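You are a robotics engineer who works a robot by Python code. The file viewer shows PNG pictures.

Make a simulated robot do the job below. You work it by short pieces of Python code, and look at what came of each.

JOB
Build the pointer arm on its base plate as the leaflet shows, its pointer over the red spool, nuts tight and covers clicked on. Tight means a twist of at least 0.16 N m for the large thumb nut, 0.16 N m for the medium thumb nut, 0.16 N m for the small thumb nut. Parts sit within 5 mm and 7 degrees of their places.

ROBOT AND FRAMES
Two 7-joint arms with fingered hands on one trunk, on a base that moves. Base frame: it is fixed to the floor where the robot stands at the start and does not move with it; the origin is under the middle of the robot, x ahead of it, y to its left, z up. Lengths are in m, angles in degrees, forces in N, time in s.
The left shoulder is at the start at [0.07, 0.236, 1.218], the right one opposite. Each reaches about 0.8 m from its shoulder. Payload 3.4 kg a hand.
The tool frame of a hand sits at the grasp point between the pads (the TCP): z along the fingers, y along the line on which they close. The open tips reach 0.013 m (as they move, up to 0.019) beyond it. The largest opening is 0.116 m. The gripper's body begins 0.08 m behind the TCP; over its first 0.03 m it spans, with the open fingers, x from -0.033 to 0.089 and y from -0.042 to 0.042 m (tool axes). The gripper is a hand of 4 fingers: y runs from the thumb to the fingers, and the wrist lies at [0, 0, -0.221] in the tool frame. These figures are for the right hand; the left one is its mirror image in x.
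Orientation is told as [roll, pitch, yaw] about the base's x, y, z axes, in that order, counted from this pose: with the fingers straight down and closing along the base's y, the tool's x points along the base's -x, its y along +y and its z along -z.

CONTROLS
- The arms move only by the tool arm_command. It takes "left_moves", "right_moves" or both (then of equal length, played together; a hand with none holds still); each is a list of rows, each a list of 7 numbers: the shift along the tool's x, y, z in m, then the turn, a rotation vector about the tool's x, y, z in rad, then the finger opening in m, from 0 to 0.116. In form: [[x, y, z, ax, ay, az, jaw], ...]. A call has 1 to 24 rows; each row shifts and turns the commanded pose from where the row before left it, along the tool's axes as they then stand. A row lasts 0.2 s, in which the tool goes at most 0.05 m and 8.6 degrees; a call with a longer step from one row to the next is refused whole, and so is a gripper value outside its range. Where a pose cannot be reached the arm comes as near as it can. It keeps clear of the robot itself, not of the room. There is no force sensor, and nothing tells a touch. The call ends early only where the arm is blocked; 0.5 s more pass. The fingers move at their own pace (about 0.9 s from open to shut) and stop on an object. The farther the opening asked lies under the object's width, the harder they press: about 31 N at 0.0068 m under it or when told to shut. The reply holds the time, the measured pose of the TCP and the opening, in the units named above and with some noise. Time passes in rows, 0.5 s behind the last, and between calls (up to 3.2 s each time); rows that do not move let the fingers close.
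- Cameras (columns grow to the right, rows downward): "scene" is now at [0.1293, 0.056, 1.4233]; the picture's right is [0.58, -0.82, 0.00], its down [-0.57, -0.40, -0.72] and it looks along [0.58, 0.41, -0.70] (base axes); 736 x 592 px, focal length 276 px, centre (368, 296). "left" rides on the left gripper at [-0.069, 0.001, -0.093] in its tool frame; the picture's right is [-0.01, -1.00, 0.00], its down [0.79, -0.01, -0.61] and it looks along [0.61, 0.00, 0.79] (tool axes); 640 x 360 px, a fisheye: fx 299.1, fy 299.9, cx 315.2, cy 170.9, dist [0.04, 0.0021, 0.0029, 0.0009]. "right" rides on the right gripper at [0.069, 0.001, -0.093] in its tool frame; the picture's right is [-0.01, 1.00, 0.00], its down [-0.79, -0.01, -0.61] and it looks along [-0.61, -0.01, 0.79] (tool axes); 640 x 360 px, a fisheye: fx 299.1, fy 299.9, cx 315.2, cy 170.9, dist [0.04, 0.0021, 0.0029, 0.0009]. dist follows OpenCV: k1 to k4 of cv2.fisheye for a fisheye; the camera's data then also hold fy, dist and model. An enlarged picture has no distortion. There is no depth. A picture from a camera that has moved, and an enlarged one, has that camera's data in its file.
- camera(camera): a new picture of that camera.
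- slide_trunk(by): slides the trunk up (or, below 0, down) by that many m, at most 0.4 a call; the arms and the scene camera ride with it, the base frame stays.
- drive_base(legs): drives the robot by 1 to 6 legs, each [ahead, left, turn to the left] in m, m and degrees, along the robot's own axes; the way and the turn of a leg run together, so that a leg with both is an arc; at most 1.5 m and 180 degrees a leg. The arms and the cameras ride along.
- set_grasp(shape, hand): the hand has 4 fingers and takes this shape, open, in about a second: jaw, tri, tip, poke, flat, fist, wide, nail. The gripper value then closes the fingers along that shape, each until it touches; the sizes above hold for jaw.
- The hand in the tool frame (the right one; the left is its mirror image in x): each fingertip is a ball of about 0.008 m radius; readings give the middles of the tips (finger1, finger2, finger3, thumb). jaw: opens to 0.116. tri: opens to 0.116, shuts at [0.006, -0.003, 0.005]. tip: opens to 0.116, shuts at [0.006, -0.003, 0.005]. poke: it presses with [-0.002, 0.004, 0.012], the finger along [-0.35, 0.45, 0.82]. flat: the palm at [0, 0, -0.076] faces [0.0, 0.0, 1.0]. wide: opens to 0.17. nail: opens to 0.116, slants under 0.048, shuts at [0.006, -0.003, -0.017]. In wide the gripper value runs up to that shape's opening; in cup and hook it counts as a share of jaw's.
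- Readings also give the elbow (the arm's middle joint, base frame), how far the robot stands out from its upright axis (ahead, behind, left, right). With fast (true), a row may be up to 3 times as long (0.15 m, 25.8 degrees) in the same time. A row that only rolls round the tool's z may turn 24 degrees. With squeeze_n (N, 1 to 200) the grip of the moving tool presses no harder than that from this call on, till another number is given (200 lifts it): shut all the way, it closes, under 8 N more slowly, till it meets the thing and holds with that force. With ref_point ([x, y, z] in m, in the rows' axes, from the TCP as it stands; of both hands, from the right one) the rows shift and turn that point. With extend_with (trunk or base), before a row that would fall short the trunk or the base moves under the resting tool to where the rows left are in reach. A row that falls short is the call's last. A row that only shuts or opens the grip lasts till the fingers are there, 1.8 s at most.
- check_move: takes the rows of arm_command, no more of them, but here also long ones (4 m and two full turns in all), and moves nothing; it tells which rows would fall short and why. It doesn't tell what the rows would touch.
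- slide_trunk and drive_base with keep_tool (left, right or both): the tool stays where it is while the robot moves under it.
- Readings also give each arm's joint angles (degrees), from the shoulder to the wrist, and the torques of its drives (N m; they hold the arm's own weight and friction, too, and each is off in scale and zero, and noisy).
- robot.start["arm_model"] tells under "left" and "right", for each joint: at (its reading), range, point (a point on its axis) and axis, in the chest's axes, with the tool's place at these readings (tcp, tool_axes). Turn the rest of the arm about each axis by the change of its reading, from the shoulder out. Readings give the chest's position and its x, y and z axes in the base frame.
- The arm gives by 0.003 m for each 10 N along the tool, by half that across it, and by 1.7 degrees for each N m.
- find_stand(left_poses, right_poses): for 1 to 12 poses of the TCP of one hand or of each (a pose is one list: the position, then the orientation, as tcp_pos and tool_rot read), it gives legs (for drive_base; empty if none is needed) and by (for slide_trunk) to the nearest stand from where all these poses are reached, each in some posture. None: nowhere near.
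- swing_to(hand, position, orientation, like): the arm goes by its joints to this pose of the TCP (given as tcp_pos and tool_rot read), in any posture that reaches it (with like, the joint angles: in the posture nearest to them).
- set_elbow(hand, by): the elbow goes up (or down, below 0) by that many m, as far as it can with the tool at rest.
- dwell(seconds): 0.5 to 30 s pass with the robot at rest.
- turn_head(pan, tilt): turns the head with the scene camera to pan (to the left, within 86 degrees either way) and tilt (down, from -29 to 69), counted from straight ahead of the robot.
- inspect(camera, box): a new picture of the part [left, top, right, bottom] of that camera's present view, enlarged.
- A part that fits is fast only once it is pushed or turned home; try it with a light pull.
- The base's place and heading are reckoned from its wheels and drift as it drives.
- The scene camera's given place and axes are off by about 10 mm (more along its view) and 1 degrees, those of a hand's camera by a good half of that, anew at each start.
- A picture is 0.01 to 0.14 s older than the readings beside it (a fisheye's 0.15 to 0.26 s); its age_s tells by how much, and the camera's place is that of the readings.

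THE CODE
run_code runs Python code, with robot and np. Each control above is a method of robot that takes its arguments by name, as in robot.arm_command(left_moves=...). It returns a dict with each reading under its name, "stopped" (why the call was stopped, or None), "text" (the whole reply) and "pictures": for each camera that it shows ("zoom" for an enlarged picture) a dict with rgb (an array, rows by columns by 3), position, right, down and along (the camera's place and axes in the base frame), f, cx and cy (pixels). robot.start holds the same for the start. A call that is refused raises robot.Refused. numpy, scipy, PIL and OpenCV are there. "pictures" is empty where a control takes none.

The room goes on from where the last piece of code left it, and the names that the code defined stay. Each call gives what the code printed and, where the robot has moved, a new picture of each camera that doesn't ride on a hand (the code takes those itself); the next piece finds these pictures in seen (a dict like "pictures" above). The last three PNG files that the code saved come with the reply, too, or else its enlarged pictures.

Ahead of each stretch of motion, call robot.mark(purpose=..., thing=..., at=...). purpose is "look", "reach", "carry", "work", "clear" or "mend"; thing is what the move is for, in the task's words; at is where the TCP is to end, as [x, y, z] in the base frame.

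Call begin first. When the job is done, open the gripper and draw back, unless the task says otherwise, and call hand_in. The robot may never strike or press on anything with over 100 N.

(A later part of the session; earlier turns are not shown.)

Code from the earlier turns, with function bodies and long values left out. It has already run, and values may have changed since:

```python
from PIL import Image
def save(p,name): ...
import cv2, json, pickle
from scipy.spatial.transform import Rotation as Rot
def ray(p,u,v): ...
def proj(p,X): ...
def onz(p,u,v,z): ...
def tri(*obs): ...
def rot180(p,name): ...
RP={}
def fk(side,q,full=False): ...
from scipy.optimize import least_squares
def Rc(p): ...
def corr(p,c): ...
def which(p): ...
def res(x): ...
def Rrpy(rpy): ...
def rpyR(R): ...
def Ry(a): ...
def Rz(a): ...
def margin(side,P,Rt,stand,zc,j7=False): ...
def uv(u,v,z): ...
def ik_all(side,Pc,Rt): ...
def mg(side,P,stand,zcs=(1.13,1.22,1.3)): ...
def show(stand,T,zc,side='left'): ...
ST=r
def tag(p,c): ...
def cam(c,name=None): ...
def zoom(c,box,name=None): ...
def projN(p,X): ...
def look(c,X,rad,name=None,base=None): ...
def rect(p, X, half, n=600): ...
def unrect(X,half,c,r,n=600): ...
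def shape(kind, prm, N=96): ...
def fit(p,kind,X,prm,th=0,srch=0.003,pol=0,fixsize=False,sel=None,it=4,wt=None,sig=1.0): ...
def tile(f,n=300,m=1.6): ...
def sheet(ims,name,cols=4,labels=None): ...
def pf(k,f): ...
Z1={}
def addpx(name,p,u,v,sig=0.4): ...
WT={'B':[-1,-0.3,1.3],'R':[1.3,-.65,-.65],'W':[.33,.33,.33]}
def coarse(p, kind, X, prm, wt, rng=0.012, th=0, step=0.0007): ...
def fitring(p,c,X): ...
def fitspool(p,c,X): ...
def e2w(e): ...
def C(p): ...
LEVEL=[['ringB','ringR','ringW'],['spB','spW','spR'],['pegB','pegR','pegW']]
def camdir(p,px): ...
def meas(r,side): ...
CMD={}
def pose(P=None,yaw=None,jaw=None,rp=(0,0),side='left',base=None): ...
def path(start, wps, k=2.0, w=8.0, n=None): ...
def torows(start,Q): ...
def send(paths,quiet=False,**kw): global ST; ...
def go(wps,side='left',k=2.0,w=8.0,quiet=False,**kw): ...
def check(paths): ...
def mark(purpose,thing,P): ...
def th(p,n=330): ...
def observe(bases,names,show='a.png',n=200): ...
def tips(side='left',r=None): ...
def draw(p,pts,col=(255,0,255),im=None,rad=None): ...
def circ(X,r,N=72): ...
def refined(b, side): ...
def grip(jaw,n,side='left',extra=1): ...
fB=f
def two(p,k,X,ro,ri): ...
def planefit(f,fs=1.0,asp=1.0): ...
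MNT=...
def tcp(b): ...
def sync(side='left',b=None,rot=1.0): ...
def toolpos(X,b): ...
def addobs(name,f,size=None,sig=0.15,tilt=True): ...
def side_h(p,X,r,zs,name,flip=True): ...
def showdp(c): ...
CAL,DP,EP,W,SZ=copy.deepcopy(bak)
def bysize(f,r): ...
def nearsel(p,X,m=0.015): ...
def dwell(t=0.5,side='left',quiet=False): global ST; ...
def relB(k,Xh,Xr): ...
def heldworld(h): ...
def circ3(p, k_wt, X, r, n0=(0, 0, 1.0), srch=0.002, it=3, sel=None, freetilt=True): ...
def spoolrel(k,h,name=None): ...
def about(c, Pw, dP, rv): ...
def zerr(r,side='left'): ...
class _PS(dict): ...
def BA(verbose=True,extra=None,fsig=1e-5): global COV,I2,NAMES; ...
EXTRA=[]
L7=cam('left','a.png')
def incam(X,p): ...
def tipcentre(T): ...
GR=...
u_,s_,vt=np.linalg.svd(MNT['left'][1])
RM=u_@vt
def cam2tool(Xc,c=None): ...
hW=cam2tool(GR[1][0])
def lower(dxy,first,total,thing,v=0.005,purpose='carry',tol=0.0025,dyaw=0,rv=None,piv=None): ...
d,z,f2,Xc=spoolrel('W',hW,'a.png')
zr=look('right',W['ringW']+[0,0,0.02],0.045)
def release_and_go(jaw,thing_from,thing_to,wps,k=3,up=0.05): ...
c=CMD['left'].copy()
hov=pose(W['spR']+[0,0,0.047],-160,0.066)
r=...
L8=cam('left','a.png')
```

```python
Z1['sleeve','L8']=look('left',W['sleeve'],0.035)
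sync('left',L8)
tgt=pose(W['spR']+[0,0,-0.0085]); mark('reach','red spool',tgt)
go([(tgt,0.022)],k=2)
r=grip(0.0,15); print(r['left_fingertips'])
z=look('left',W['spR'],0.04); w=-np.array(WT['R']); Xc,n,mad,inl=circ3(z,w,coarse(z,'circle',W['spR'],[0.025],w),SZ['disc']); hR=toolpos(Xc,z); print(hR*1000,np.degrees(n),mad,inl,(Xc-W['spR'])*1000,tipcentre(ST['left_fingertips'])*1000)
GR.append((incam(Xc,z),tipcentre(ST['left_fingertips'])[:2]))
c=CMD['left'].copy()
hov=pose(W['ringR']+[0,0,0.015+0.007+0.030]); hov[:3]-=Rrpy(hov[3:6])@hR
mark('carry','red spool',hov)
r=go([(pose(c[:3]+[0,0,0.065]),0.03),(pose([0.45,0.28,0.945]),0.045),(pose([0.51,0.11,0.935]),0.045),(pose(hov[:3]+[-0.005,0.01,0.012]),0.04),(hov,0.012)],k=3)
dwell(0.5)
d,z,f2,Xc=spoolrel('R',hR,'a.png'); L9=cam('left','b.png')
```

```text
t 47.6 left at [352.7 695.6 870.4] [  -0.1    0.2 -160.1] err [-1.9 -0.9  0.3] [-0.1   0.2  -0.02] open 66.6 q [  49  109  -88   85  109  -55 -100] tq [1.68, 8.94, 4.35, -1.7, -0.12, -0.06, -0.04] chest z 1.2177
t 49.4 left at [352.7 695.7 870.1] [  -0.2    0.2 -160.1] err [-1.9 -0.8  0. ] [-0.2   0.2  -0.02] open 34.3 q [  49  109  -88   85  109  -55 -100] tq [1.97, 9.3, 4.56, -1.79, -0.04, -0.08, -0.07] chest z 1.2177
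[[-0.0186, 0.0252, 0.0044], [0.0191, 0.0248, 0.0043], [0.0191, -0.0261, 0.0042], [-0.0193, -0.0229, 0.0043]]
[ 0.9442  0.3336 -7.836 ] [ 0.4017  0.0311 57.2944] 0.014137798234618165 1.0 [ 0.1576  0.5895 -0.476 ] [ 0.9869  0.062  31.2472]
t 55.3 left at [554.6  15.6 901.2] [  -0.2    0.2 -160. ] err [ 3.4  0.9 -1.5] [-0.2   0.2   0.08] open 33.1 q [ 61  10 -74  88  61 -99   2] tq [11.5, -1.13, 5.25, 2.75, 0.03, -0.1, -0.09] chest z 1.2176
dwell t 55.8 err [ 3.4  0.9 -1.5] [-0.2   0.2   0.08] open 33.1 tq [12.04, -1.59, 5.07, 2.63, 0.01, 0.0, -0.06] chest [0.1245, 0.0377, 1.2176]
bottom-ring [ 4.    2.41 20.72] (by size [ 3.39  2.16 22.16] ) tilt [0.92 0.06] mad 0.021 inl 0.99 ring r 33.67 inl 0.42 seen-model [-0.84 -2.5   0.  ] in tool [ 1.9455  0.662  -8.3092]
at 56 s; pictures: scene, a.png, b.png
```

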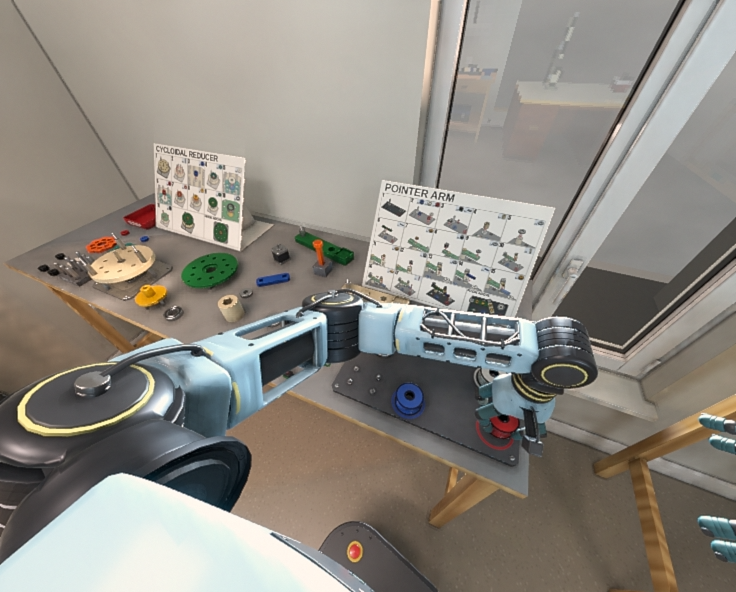

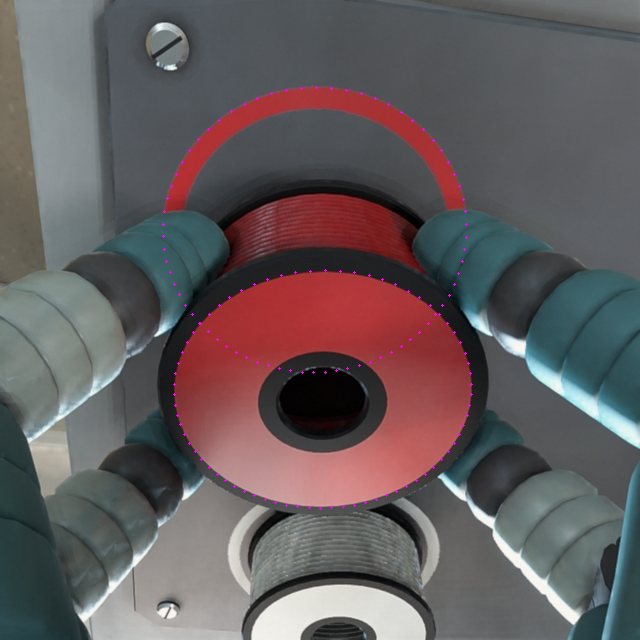

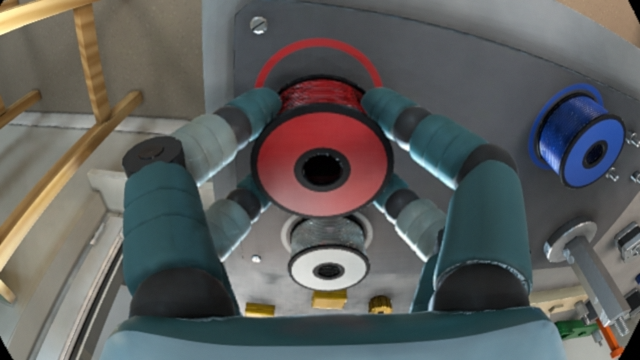

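```python
f2['inl']=1; addobs('ringR',f2,'ring')
W['plB']=W['ringB']+[0,0,0.03]; W['plW']=W['ringW']+[0,0,0.03]; LEVEL.append(['plB','plW','plR'])
observe([L9,cam('scene')],['plB','plW'],None)
Z1['post','L9']=look('left',np.r_[RP['post'][:2],0.9],0.07)
c=CMD['left'].copy(); q=pose(c[:3]+[-0.0035,-0.0022,-0.003]); mark('carry','red spool',q)
go([(q,0.004)],k=1.5); dwell(0.5,quiet=True)
d,z,f2,Xc=spoolrel('R',hR,'a.png')
if np.linalg.norm(d[:2])<0.0016:
    lower(-d[:2]*0.6,0.009,0.0188,'red spool')
    d,z,f2,Xc=spoolrel('R',hR,'a.png')
    zr=look('right',W['ringR']+[0,0,0.02],0.045); Image.fromarray(zr['rgb'][::-1,::-1]).save('b.png')
```

```text
plB left [502.0096 172.5459 888.5891] th 0.00 [24.7062] mad 0.046 inl 0.99
plW left [647.6377  55.1399 888.579 ] th -0.00 [24.7184] mad 0.025 inl 1.00
plB scene [502.538  176.8561 888.5891] th 0.00 [24.9615] mad 0.026 inl 1.00
plW scene REJ [649.5129  57.9017 888.579 ] th 0.00 [24.9744] mad 0.086 inl 0.43
t 56.9 left at [549.1  14.7 897.9] [  -0.2    0.3 -160. ] err [ 1.4  2.2 -1.8] [-0.2   0.3   0.08] open 33.1 q [ 61  10 -74  89  60 -99   3] tq [11.58, -1.36, 4.97, 3.01, -0.04, -0.02, -0.04] chest z 1.2176
bottom-ring [-1.22  0.9  17.97] (by size [-1.22  0.89 17.98] ) tilt [ 0.94 -0.02] mad 0.017 inl 0.99 ring r 34.01 inl 0.36 seen-model [ 0.8  -0.64  0.  ] in tool [ 1.9657  0.6894 -8.2755]
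t 58.5 left at [551.   13.3 889.8] [  -0.2    0.3 -160. ] err [ 2.5  1.4 -0.9] [-0.2   0.3   0.08] open 33.1 q [ 60  10 -75  88  60 -97   2] tq [11.12, -0.62, 4.47, 2.45, -0.08, -0.3, -0.08] chest z 1.2176
t 59.5 left at [550.   15.  879.8] [   0.     0.4 -160. ] err [ 1.5  3.1 -1.1] [0.   0.4  0.08] open 33.1 q [ 59  10 -75  88  59 -96   2] tq [8.34, -0.45, 2.48, 1.04, 0.07, -0.45, -0.13] chest z 1.2169
dz at end 0.8
bottom-ring [0.29 0.7  0.5 ] (by size [-0.63  0.33  2.22] ) tilt [0.   0.02] mad 0.020 inl 1.00 ring r 33.53 inl 0.30 seen-model [-0.94 -1.8   0.  ] in tool [ 1.8062  0.778  -8.4345]
at 59 s; pictures: scene, a.png, b.png
```

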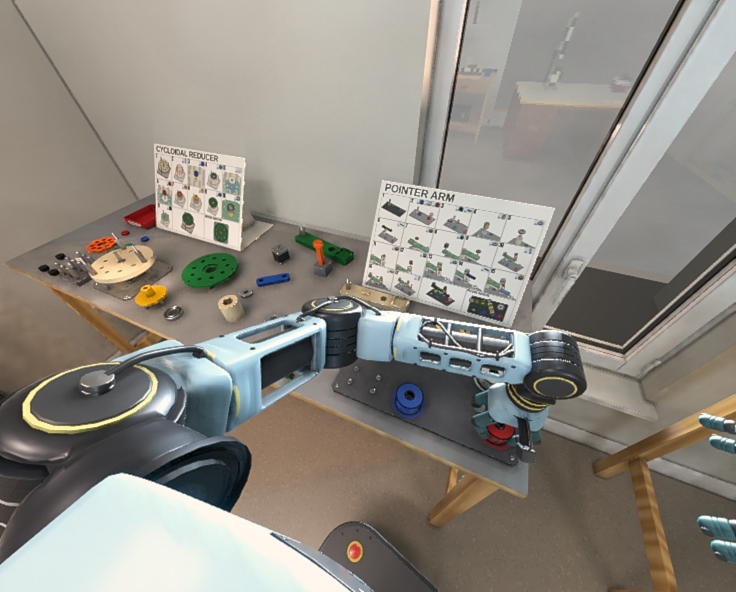

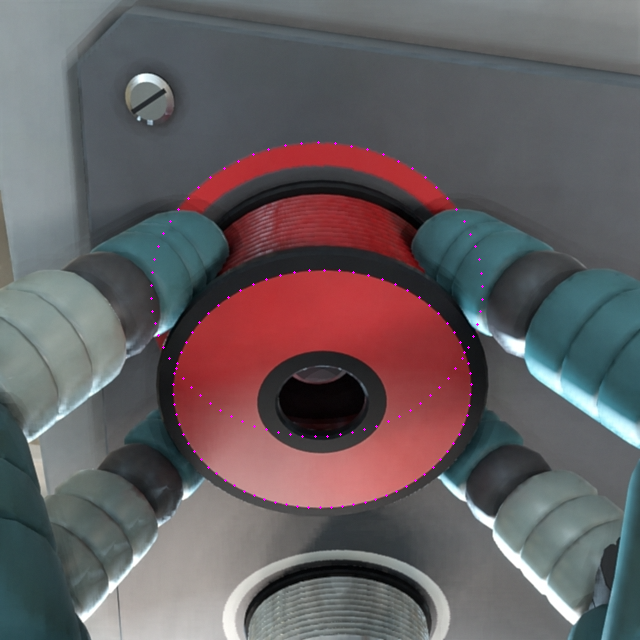

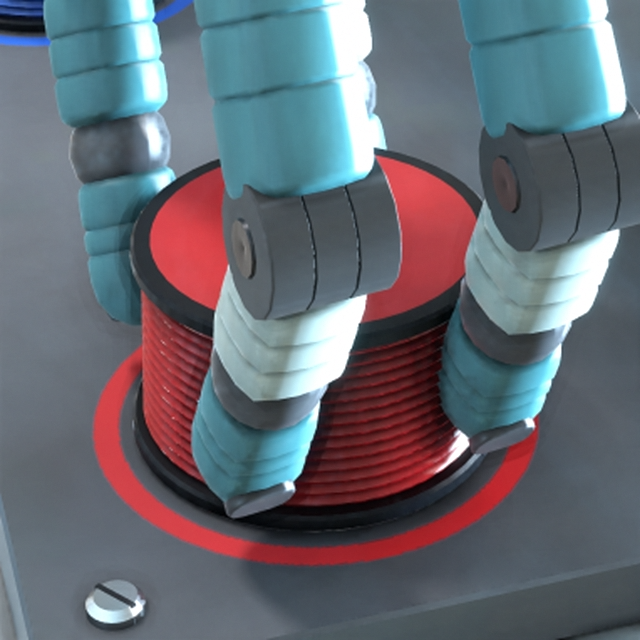

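```python
BA()
ZP=W['ringB'][2]; ZT=W['spB'][2]-0.030; print(ZP,ZT)
def grid(im,half,step=0.005):
    im=np.ascontiguousarray(im).copy(); n=im.shape[0]; s=n/(2*half)
    for k in range(-int(half/step),int(half/step)+1):
        c=int(round((n-1)/2+k*step*s)); L=10 if k%2==0 else 5
        cv2.line(im,(c,n-1),(c,n-1-L),(255,255,0),1); cv2.line(im,(0,c),(L,c),(255,255,0),1)
    cv2.drawMarker(im,(n//2,n//2),(0,255,0),cv2.MARKER_CROSS,9,1)
    return im
def multi(ps,X,half,n=400): return [grid(rect(p,X,half,n),half) for p in ps]
Xb=np.r_[0.400,0.427,ZT+0.017]; Xp=np.r_[RP['pcb'][:2],ZT+0.002]; Xs=np.r_[RP['sock'][:2],ZP+0.006]
ims=multi([Z1['btn','scene'],Z1['btn','left']],Xb,0.02)+multi([Z1['sock','scene'],Z1['sock','right']],Xs,0.02)
sheet(ims,'a.png',4)
ims=multi([Z1['pcb','scene'],Z1['pcb','left'],Z1['pcb','right']],Xp,0.04,500); sheet(ims,'b.png',3)
zz=[look('right',Xb,0.03),look('right',Xp,0.05),look('right',RP['pins'],0.04),look('right',Xs,0.03)]
sheet([z_['rgb'][::-1,::-1] for z_ in zz],'c.png',2)
```

```text
BA chi2 220.3 (edges 160.3 of 935)
scene [ 5.81 -2.15  3.48] [-0.943 -1.19  -0.227] sd [0.83 1.36 1.36] [0.06 0.06 0.05]
left [-2.55  5.33 -4.47] [ 0.057 -0.384  0.347] sd [0.29 0.94 1.27] [0.03 0.05 0.05]
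right [ 1.98  1.07 -4.57] [ 0.395 -0.484 -0.194] sd [0.83 1.44 1.09] [0.04 0.06 0.04]
epoch 0 [ 1.2077 -0.2201] -0.021
{'ring': 34.05, 'disc': 25.01}
scene pose rms [0.08 0.15 0.23 0.   0.01 0.01] 6
left pose rms [0.7  0.74 0.65 0.01 0.   0.  ] 7
right pose rms [0.16 0.47 0.43 0.01 0.   0.01] 2
ringB [502.56 176.84 858.97] sd [0.41 0.42 1.49] 10
spB [403.26 532.35 879.07] sd [0.38 0.4  1.5 ] 7
ringR [552.08  13.88 858.95] sd [0.5  0.51 1.49] 12
spR [354.43 696.65 879.05] sd [0.46 0.49 1.5 ] 10
ringW [650.08  56.92 858.96] sd [0.52 0.51 1.49] 10
spW [370.53 626.48 879.09] sd [0.42 0.44 1.51] 8
heldB [404.64 532.88 880.14] sd [0.42 0.48 1.56] 1
plB [502.27 176.4  888.84] sd [0.45 0.47 1.53] 2
plW [649.67  57.44 888.82] sd [0.55 0.52 1.53] 1
0.8589742155786262 0.8490735419397412
at 59 s; pictures: a.png, b.png, c.png
```

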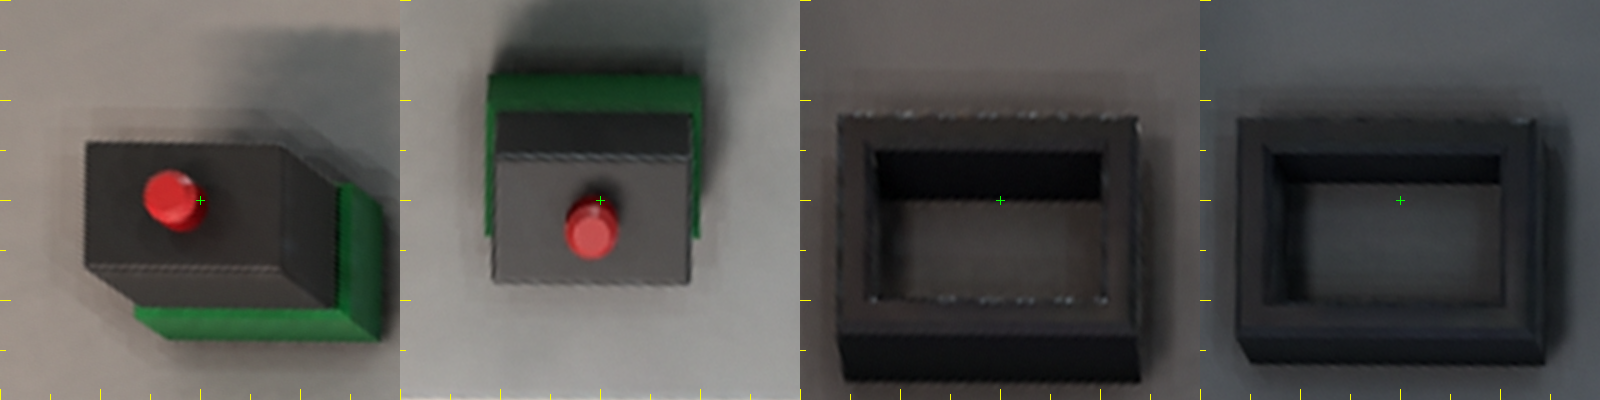

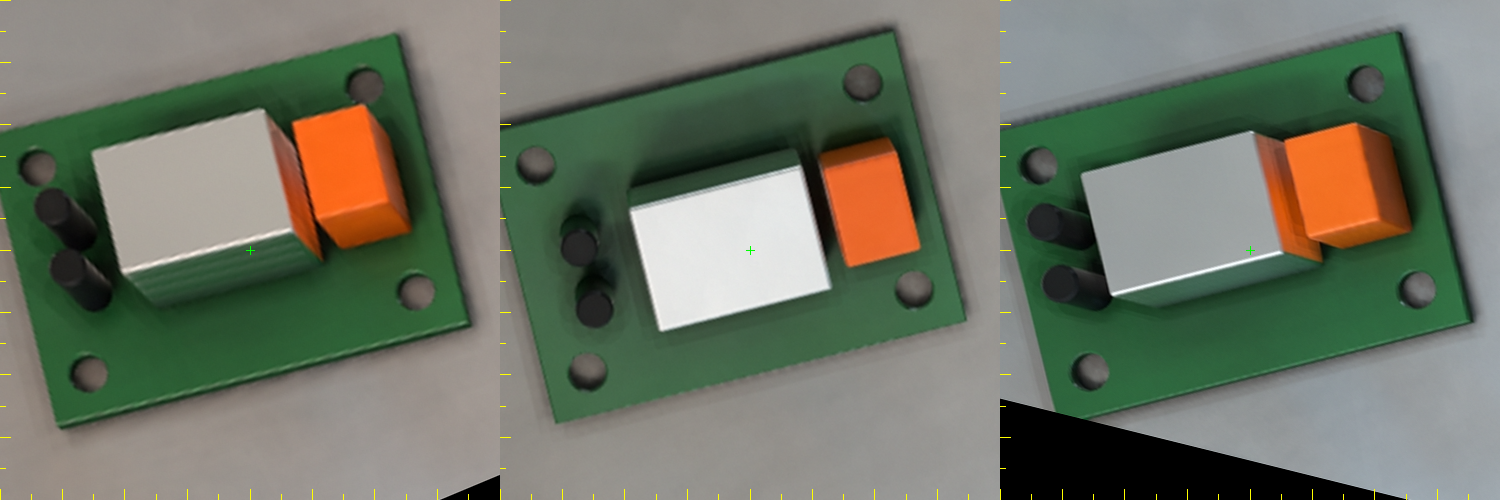

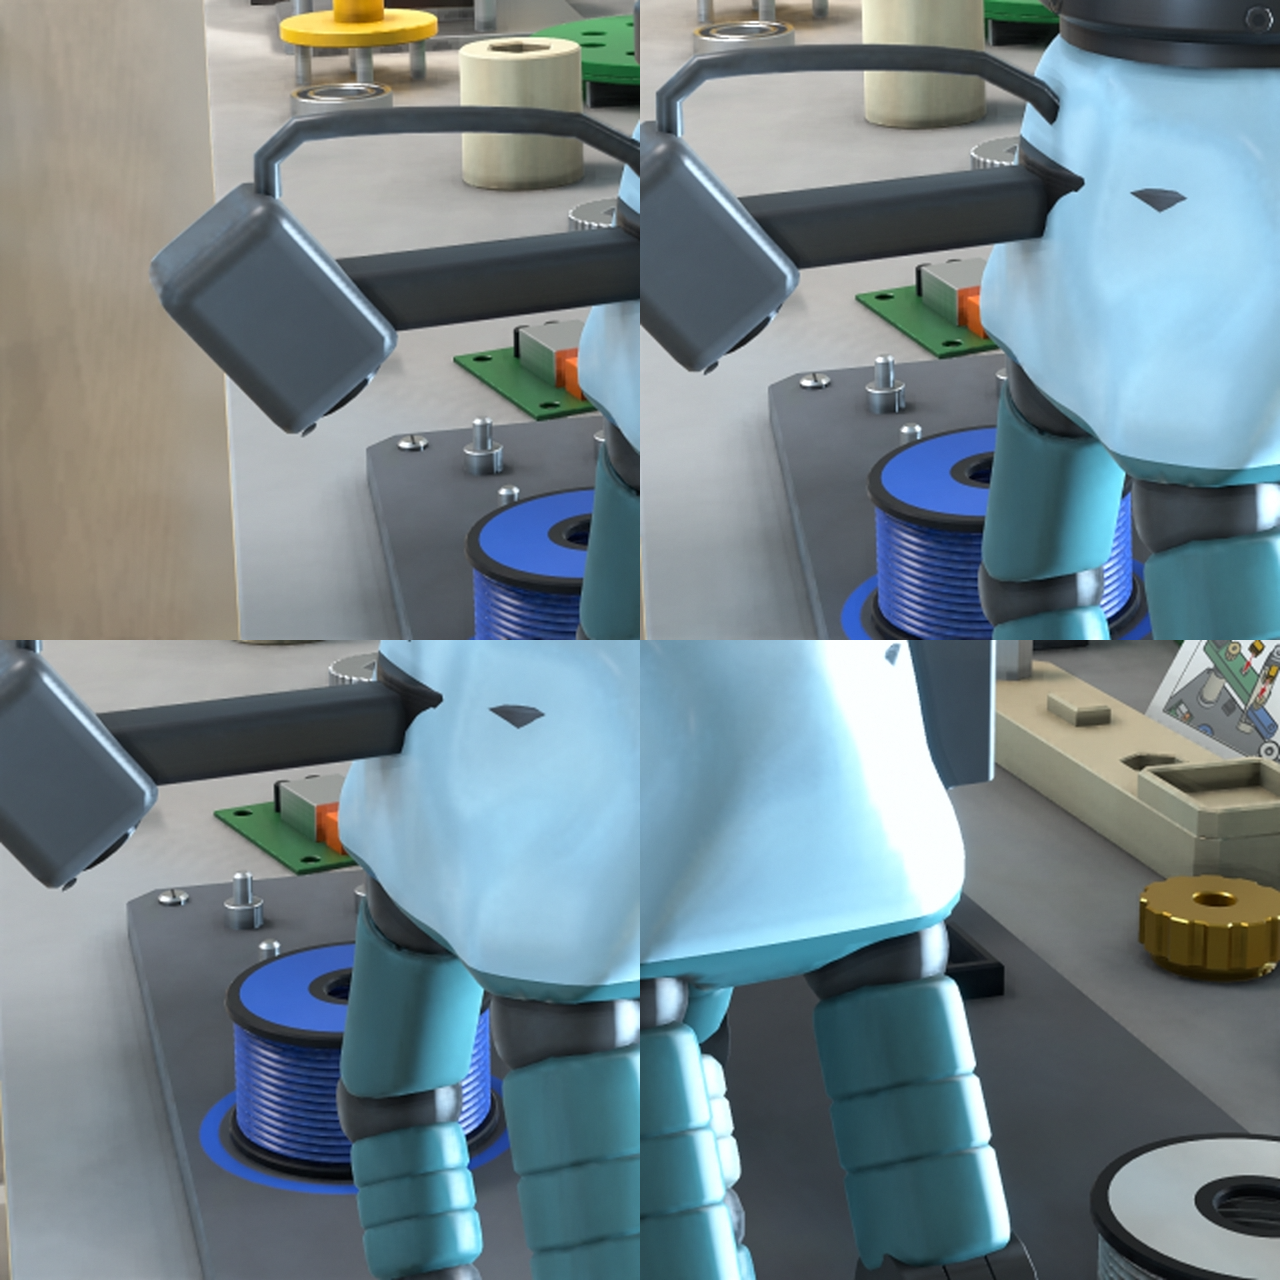

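```python
def rpx(p,X,half,c,r,n): return projN(C(p),unrect(X,half,c,r,n))[0]
def trir(X,half,n,*obs): 
    return tri(*[(C(p),*rpx(p,X,half,c,r,n)) for p,c,r in obs])
a,b=Z1['btn','scene'],Z1['btn','left']
for nm,pa,pb in (('top BL',(86,143),(494,160)),('top BR',(279,145),(689,158)),('top FL',(86,266),(492,284)),('top FR',(279,266),(691,283)),('button',(169,196),(592,235))):
    X,e=trir(Xb,0.02,400,(a,*pa),(b,pb[0]-400,pb[1])); print(nm,X*1000,(X[2]-ZT)*1000,e)
a,b=Z1['pcb','scene'],Z1['pcb','left']; c_=Z1['pcb','right']
for nm,pa,pb,pc in (('can BL',(93,150),(630,208),(1081,173)),('can BR',(264,109),(801,166),(1253,131)),('can FL',(123,273),(660,330),(1111,295)),('can FR',(293,230),(831,289),(1282,252)),('hole',(416,292),(913,289),(1416,289))):
    X,e=trir(Xp,0.04,500,(a,*pa),(b,pb[0]-500,pb[1]),(c_,pc[0]-1000,pc[1])); print(nm,X*1000,(X[2]-ZT)*1000,e)
c=CMD['left'].copy(); mark('clear','red spool',c[:3]+[0,0,0.05])
r=robot.set_grasp(shape='tri',hand='left'); ST=r; CMD['left'][6]=0.116; print(r['text'])
L=cam('left','a.png')
```

```text
top BL [402.3314 438.2454 867.982 ] 18.908460916455148 [0.0001, 0.0001]
top BR [406.7417 419.4855 867.724 ] 18.650412204935797 [0.0001, 0.0001]
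top FL [390.3441 435.528  867.9602] 18.886694083565246 [0.0002, 0.0002]
top FR [394.8818 416.4683 868.1639] 19.090322357545595 [0.0001, 0.0001]
button [398.4566 427.3286 870.6375] 21.563908837044067 [0.0, 0.0]
can BL [479.7443 425.9419 862.6733] 13.599785876515003 [0.0001, 0.0001, 0.0]
can BR [492.2602 401.4526 862.4678] 13.394238599969576 [0.0001, 0.0001, 0.0001]
can FL [462.2246 417.0451 862.4968] 13.423250783801354 [0.0001, 0.0, 0.0001]
can FR [474.7936 392.533  862.7313] 13.657801323324502 [0.0001, 0.0002, 0.0002]
hole [474.4436 377.6401 850.4222] 1.3486518985997842 [0.0001, 0.0001, 0.0002]
time: 60.4
left_tcp_pos: [0.5486, 0.015, 0.8772]
left_tool_rot: [-0.2, 0.2, -160.0]
left_opening: 0.1151
left_shape: tri
left_fingertips: [[-0.019, 0.0632, 0.0065], [0.0195, 0.0637, 0.006], [0.019, -0.0637, 0.0052], [-0.0177, -0.0639, 0.0047]]
left_joint angles: [59.0, 9.8, -75.6, 87.4, 58.6, -96.1, 1.9]
left_joint torques: [11.94, -2.39, 5.08, 2.58, 0.0, -0.15, -0.05]
left_elbow: [0.4281, 0.2958, 1.0834]
right_tcp_pos: [0.5467, -0.183, 1.0503]
right_tool_rot: [-0.1, -43.8, 86.5]
right_opening: 0.1161
right_shape: jaw
right_fingertips: [[0.0186, 0.0656, 0.0045], [-0.0192, 0.0658, 0.0049], [-0.0192, -0.066, 0.0047], [0.0194, -0.0661, 0.0047]]
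right_joint angles: [72.2, 82.0, -71.9, 112.4, 126.0, -68.3, -153.5]
right_joint torques: [6.95, 2.19, 6.23, -0.03, 0.63, 0.34, -0.05]
right_elbow: [0.2558, -0.4629, 1.2037]
trunk travel left (down, up): [-0.725, 0.215]
robot x, y, heading: [0.118, 0.0437, 0.2]
stands out: [0.502, 0.263, 0.317, 0.569]
chest position: [0.1243, 0.0376, 1.2167]
chest axes: [[1.0, 0.0024, -0.0025], [-0.0024, 1.0, 0.0013], [0.0025, -0.0013, 1.0]]
head pan, tilt: [35.2, 44.1]
at 60 s; pictures: scene, a.png
```

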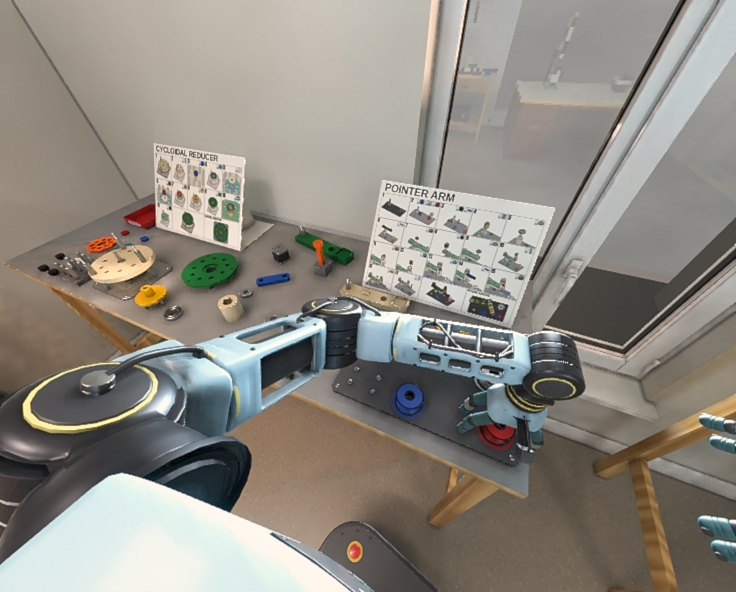

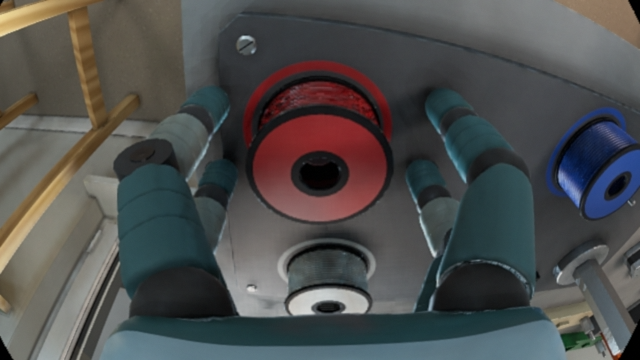

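```python
W['btn']=np.array([0.39856,0.42741,0.868])
sync('left'); c=CMD['left'].copy(); hov=pose(W['btn']+[0,0,0.035],-76.8,0.026)
Q=path(c,[(pose(c[:3]+[0,0,0.055],jaw=0.116),0.03),(pose([0.46,0.22,0.94],-125,0.06),0.045),(pose(hov[:3]+[0.005,-0.012,0.015],-79,0.03),0.04),(hov,0.012)],k=3)
mark('reach','switch',hov); r=send({'left':Q}); r=dwell(0.5); print(r['left_fingertips'])
L10=cam('left','a.png'); z=look('right',CMD['left'][:3],0.07); Image.fromarray(draw(z,tips(),rad=0.008)[::-1,::-1]).save('b.png')
z=look('scene',CMD['left'][:3],0.06); Image.fromarray(draw(z,tips(),rad=0.008)).save('c.png')
```

```text
t 65.1 left at [400.1 425.8 903.1] [ -0.1  -0.1 -76.9] err [ 1.5 -1.6  0.1] [-0.1 -0.1 -0.1] open 25.7 q [ 40 108 -68 135  81 -62  45] tq [2.79, 6.92, 4.27, 0.08, -0.08, -0.11, -0.03] chest z 1.2189
dwell t 65.6 err [ 1.6 -1.8  0.1] [-0.1 -0.1 -0.1] open 25.7 tq [3.39, 6.97, 4.24, 0.65, 0.02, -0.06, -0.06] chest [0.1225, 0.0405, 1.2189]
[[-0.0194, 0.0207, 0.0052], [0.0193, 0.0208, 0.005], [0.0188, -0.0209, 0.005], [-0.0187, -0.0209, 0.0049]]
at 66 s; pictures: scene, a.png, b.png, c.png
```

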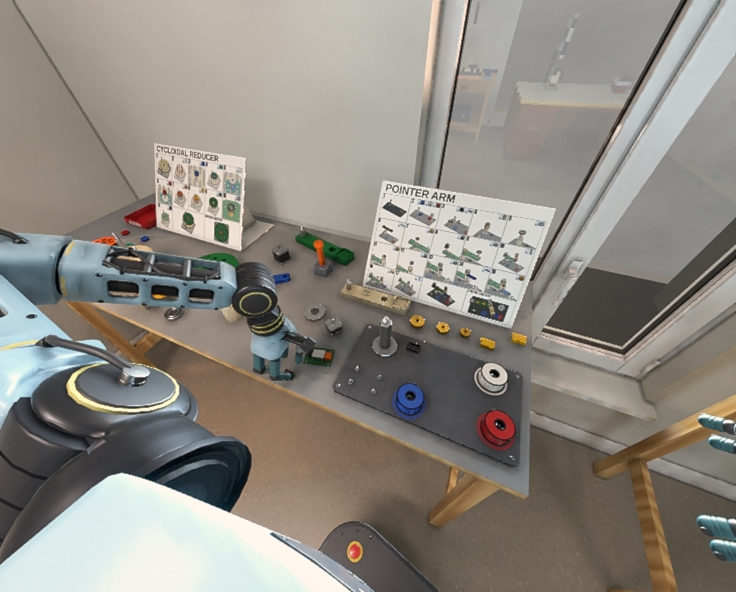

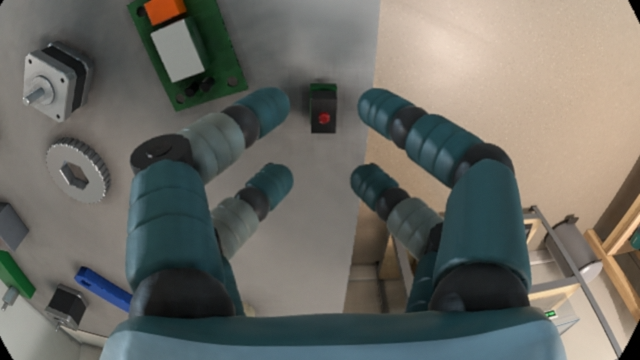

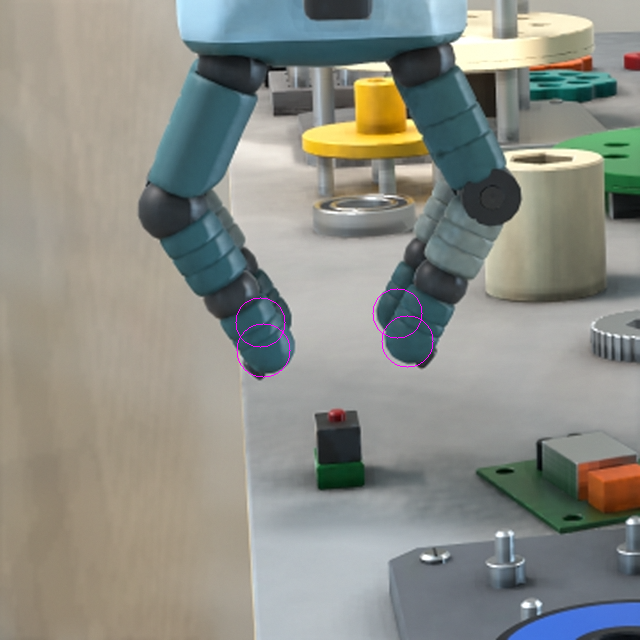

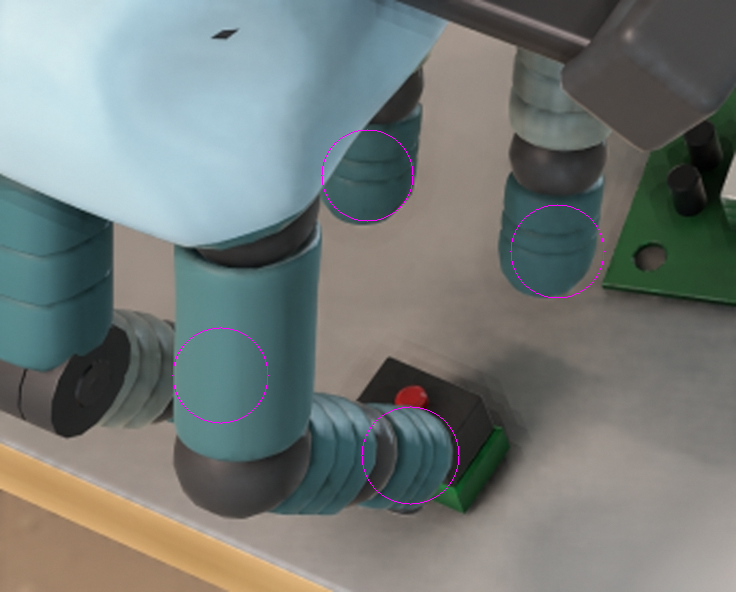

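```python
for k,X,rd in (('pcb',Xp,0.05),('motS',RP['motS'],0.035),('gearL',RP['gearL'],0.04)): Z1[k,'L10']=look('left',X,rd)
z=look('left',W['btn'],0.022)
f=fit(z,'rect',W['btn']+[0.0005,0,0],[0.010,0.006],th=-76.8,srch=0.0015); pf('top',f)
fb=fit(z,'circle',W['btn']+[0,0,0.0028],[0.0024],srch=0.002,wt=[-1.3,.65,.65]); pf('button',fb)
zs=look('scene',Xs,0.03); zo=look('right',Xs,0.025)
sheet([tile(f,500),grid(rect(z,W['btn'],0.02,500),0.02)],'a.png',2)
sheet([zs['rgb'],np.clip(zo['rgb'][::-1,::-1]*1.6,0,255).astype(np.uint8)],'b.png',2)
print(tcp(z))
```

```text
top [397.9337 427.1814 868.    ] th -77.32 [9.6583 6.4903] mad 0.016 inl 0.89
button [398.0889 426.3267 870.8   ] th 0.00 [2.9894] mad 0.125 inl 0.74
[  0.3993   0.4264   0.9025  -0.0839  -0.2163 -76.9675   0.026 ]
at 66 s; pictures: a.png, b.png
```

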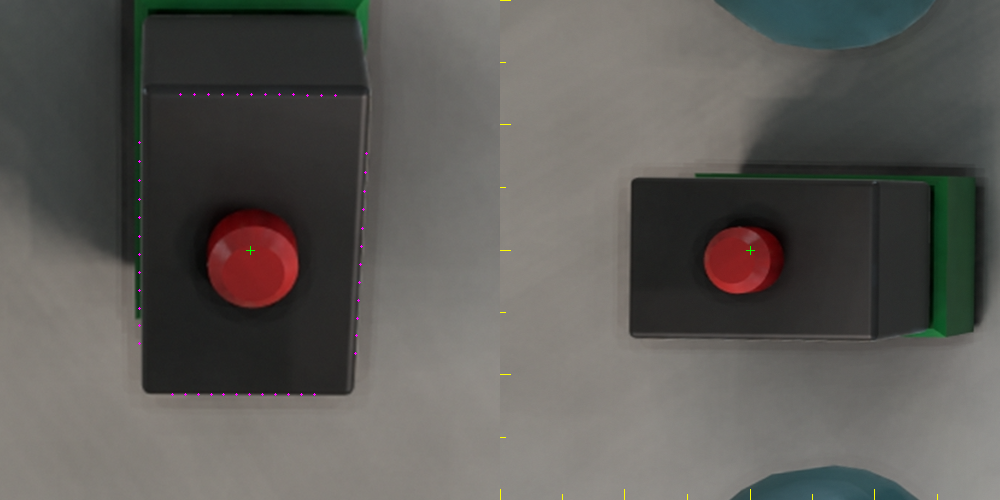

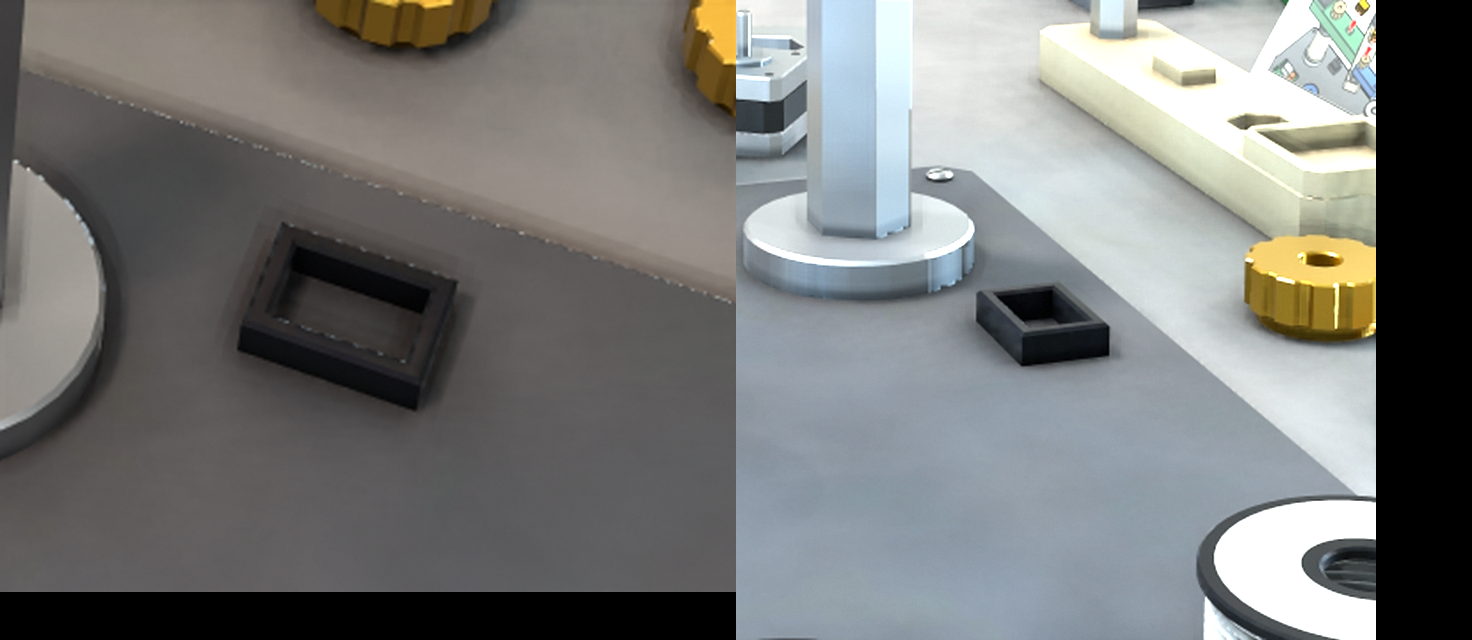

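```python
fl=lambda u,v:(639-u,639-v)
Cs=[]
for a,b in (((418,381),(285,334)),((458,281),(373,326)),((241,326),(241,290)),((283,225),(326,283))):
    X,e=tri((C(zs),*a),(C(zo),*fl(*b))); Cs.append(X); print(X*1000,(X[2]-ZP)*1000,e)
Cs=np.array(Cs); W['sock']=Cs.mean(0); dd_=(Cs[0]+Cs[1]-Cs[2]-Cs[3])/2; print(W['sock'],np.degrees(np.arctan2(dd_[1],dd_[0])),np.linalg.norm(dd_))
dd_=W['ringR']-W['ringB']; print('B->R',np.degrees(np.arctan2(dd_[1],dd_[0])))
Xsw=unrect(W['btn'],0.02,253.5,258,500); print(Xsw)
def tcp_for(X,h,yaw,jaw=None):
    q=pose(X,yaw,jaw); q[:3]=np.array(X)-Rrpy(q[3:6])@np.array(h); return q
sync('left',z)
tgt=tcp_for(Xsw+[0,0,-0.0035],[0.019,0,0.005],-77.3); mark('reach','switch',tgt)
go([(pose(tgt[:3]+[0,0,0.012],-77.3),0.02),(tgt,0.01)],k=2); dwell(0.5)
z=look('left',Xsw,0.03); Image.fromarray(draw(z,tips(),rad=0.008)).save('a.png')
zo2=look('right',Xsw,0.04); Image.fromarray(draw(zo2,tips(),rad=0.008)[::-1,::-1]).save('b.png')
```

```text
[617.1955 219.1458 867.4222] 8.447947317536396 [0.0005, 0.0005]
[638.3444 223.37   866.9442] 7.9699806081035 [0.0006, 0.0006]
[610.3216 247.425  867.4364] 8.46219125721226 [0.001, 0.001]
[631.8527 252.1481 866.8084] 7.834178222439703 [0.001, 0.001]
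[0.6244 0.2355 0.8672] -76.81623724914303 0.029300943044402995
B->R -73.09658172004781
[0.398  0.4269 0.868 ]
t 66.9 left at [402.3 407.9 870.1] [  0.3   0.1 -77. ] err [ 0.2 -0.5  0.6] [0.3 0.1 0.3] open 25.7 q [ 37 102 -70 135  73 -60  52] tq [3.19, 6.79, 3.8, 1.21, -0.08, 0.0, -0.04] chest z 1.2189
dwell t 67.4 err [ 0.2 -0.6  0.4] [0.3 0.1 0.3] open 25.7 tq [3.96, 7.81, 4.12, 0.91, 0.0, -0.04, -0.05] chest [0.1225, 0.0405, 1.2189]
at 67 s; pictures: scene, a.png, b.png
```

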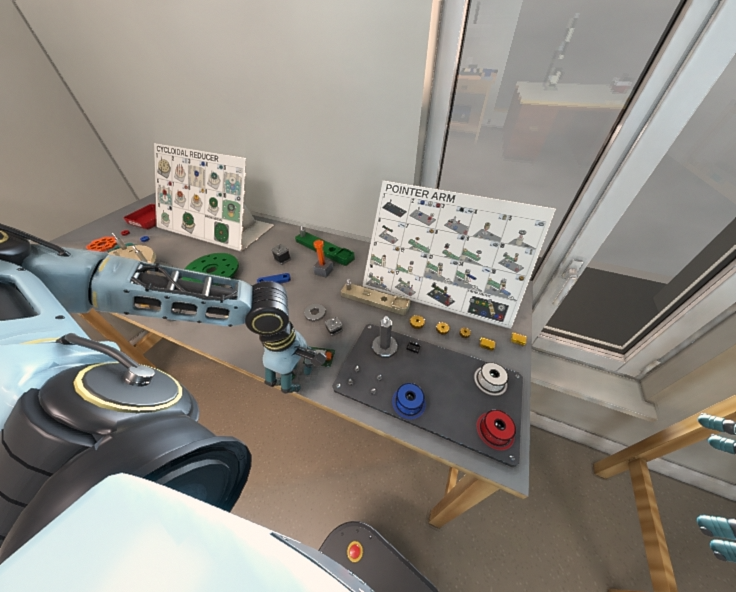

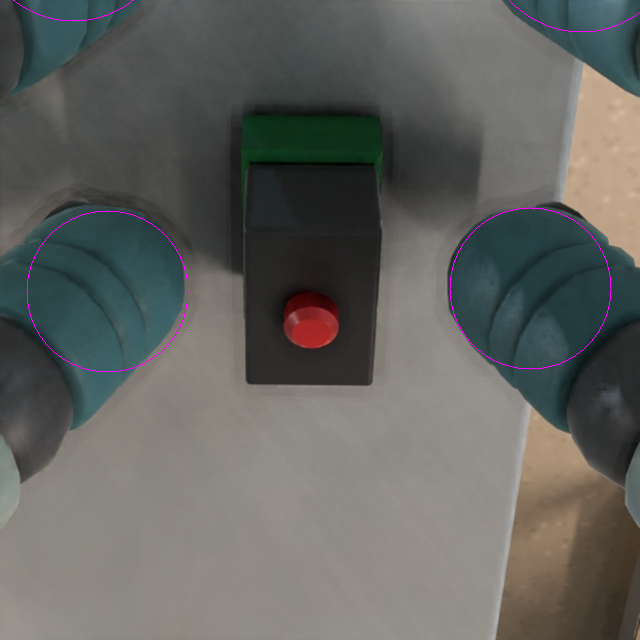

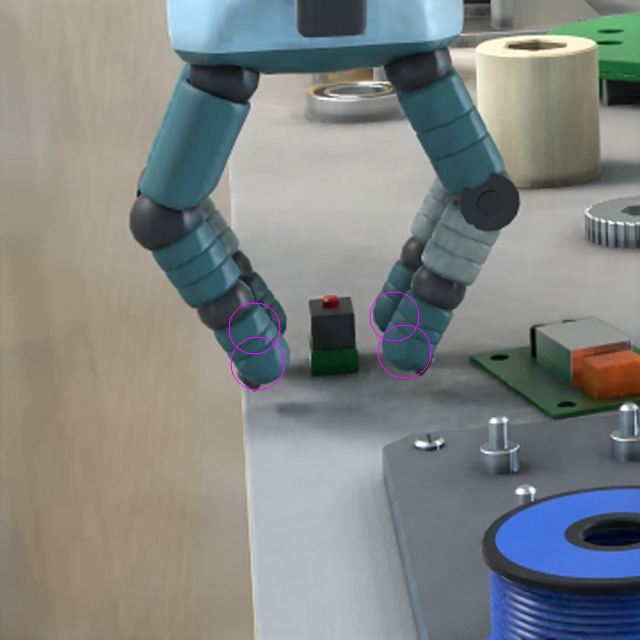

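```python
mark('reach','switch',CMD['left'])
r=grip(0.0,8); print(r['left_fingertips'])
z=look('left',Xsw,0.03); Image.fromarray(draw(z,tips(),rad=0.008)).save('a.png'); L=cam('left','b.png')
```

```text
t 69.0 left at [402.3 407.8 869.9] [  0.3   0.1 -77. ] err [ 0.2 -0.6  0.4] [0.3 0.1 0.3] open 4.2 q [ 37 102 -70 135  73 -60  52] tq [3.61, 7.2, 4.08, 0.93, -0.01, -0.06, -0.02] chest z 1.2189
[[-0.0193, 0.0061, 0.0029], [0.0194, 0.0127, 0.0039], [0.0192, -0.0123, 0.0044], [-0.0184, -0.0063, 0.0037]]
at 69 s; pictures: scene, a.png, b.png
```

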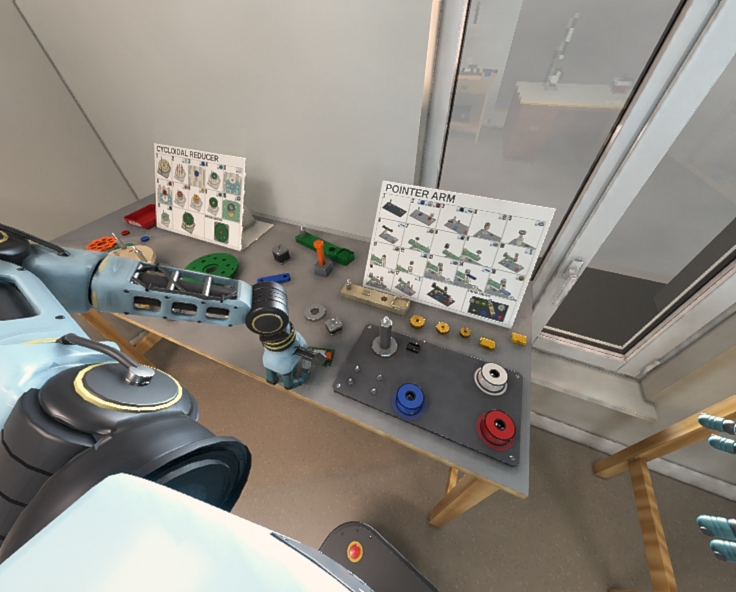

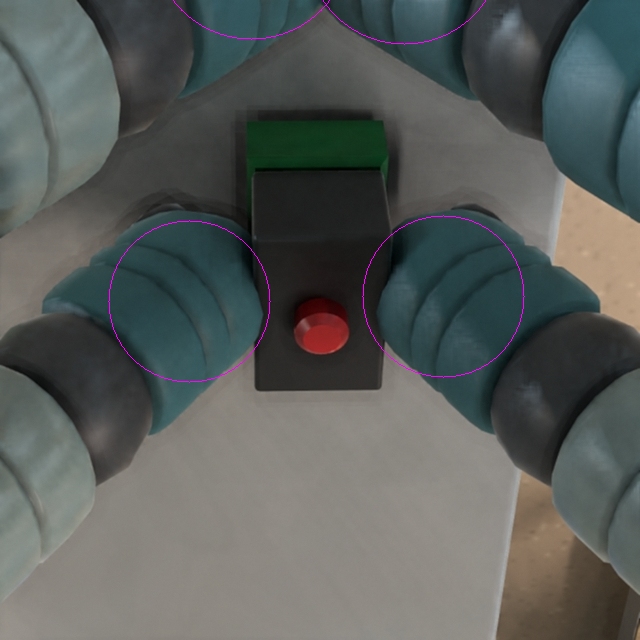

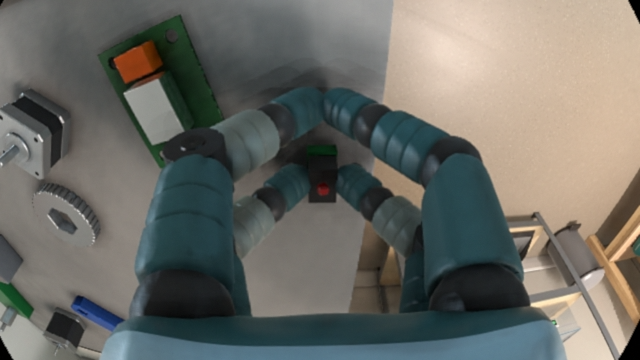

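```python
m=tcp(z); Xt=onz(C(z),320,316,Xsw[2]); hS=toolpos(Xt,z); print(hS*1000,(Xt-Xsw)*1000); zSw=z
sync('left',z); c=CMD['left'].copy()
hov=tcp_for(np.r_[W['sock'][:2],ZP+0.008+0.008+0.019],hS,-76.5); mark('carry','switch',hov)
r=go([(pose(c[:3]+[0,0,0.06]),0.025),(pose(uv(0.50,0.15,0.935)),0.04),(pose(uv(0.55,0.055,0.935)),0.04),(pose(hov[:3]+[-0.008,-0.004,0.02],-76.5),0.035),(hov,0.012)],k=3); r=dwell(0.5); print(r['left_fingertips'])
z=look('left',W['sock']+[0,0,0.012],0.032,'a.png'); zo=look('right',W['sock']+[0,0,0.012],0.035); Image.fromarray(zo['rgb'][::-1,::-1]).save('b.png'); L11=cam('left','c.png')
```

```text
[19.6626 -0.3377  2.2832] [-0.2075 -0.0128  0.    ]
t 73.6 left at [628.3 215.7 896.7] [ -0.1   0.2 -76.9] err [-1.  -0.8  0.4] [-0.1  0.2 -0.4] open 4.2 q [ 59  36 -65  90  65 -94  60] tq [12.06, 2.02, 5.45, 2.64, 0.03, -0.08, -0.13] chest z 1.2188
dwell t 74.1 err [-1.  -0.7  0.4] [-0.1  0.2 -0.4] open 4.2 tq [12.33, 1.61, 5.1, 2.27, 0.0, -0.05, -0.03] chest [0.1239, 0.0389, 1.2188]
[[-0.0193, 0.0061, 0.0029], [0.0194, 0.0127, 0.0039], [0.0192, -0.0123, 0.0044], [-0.0184, -0.0063, 0.0037]]
at 74 s; pictures: scene, a.png, b.png, c.png
```

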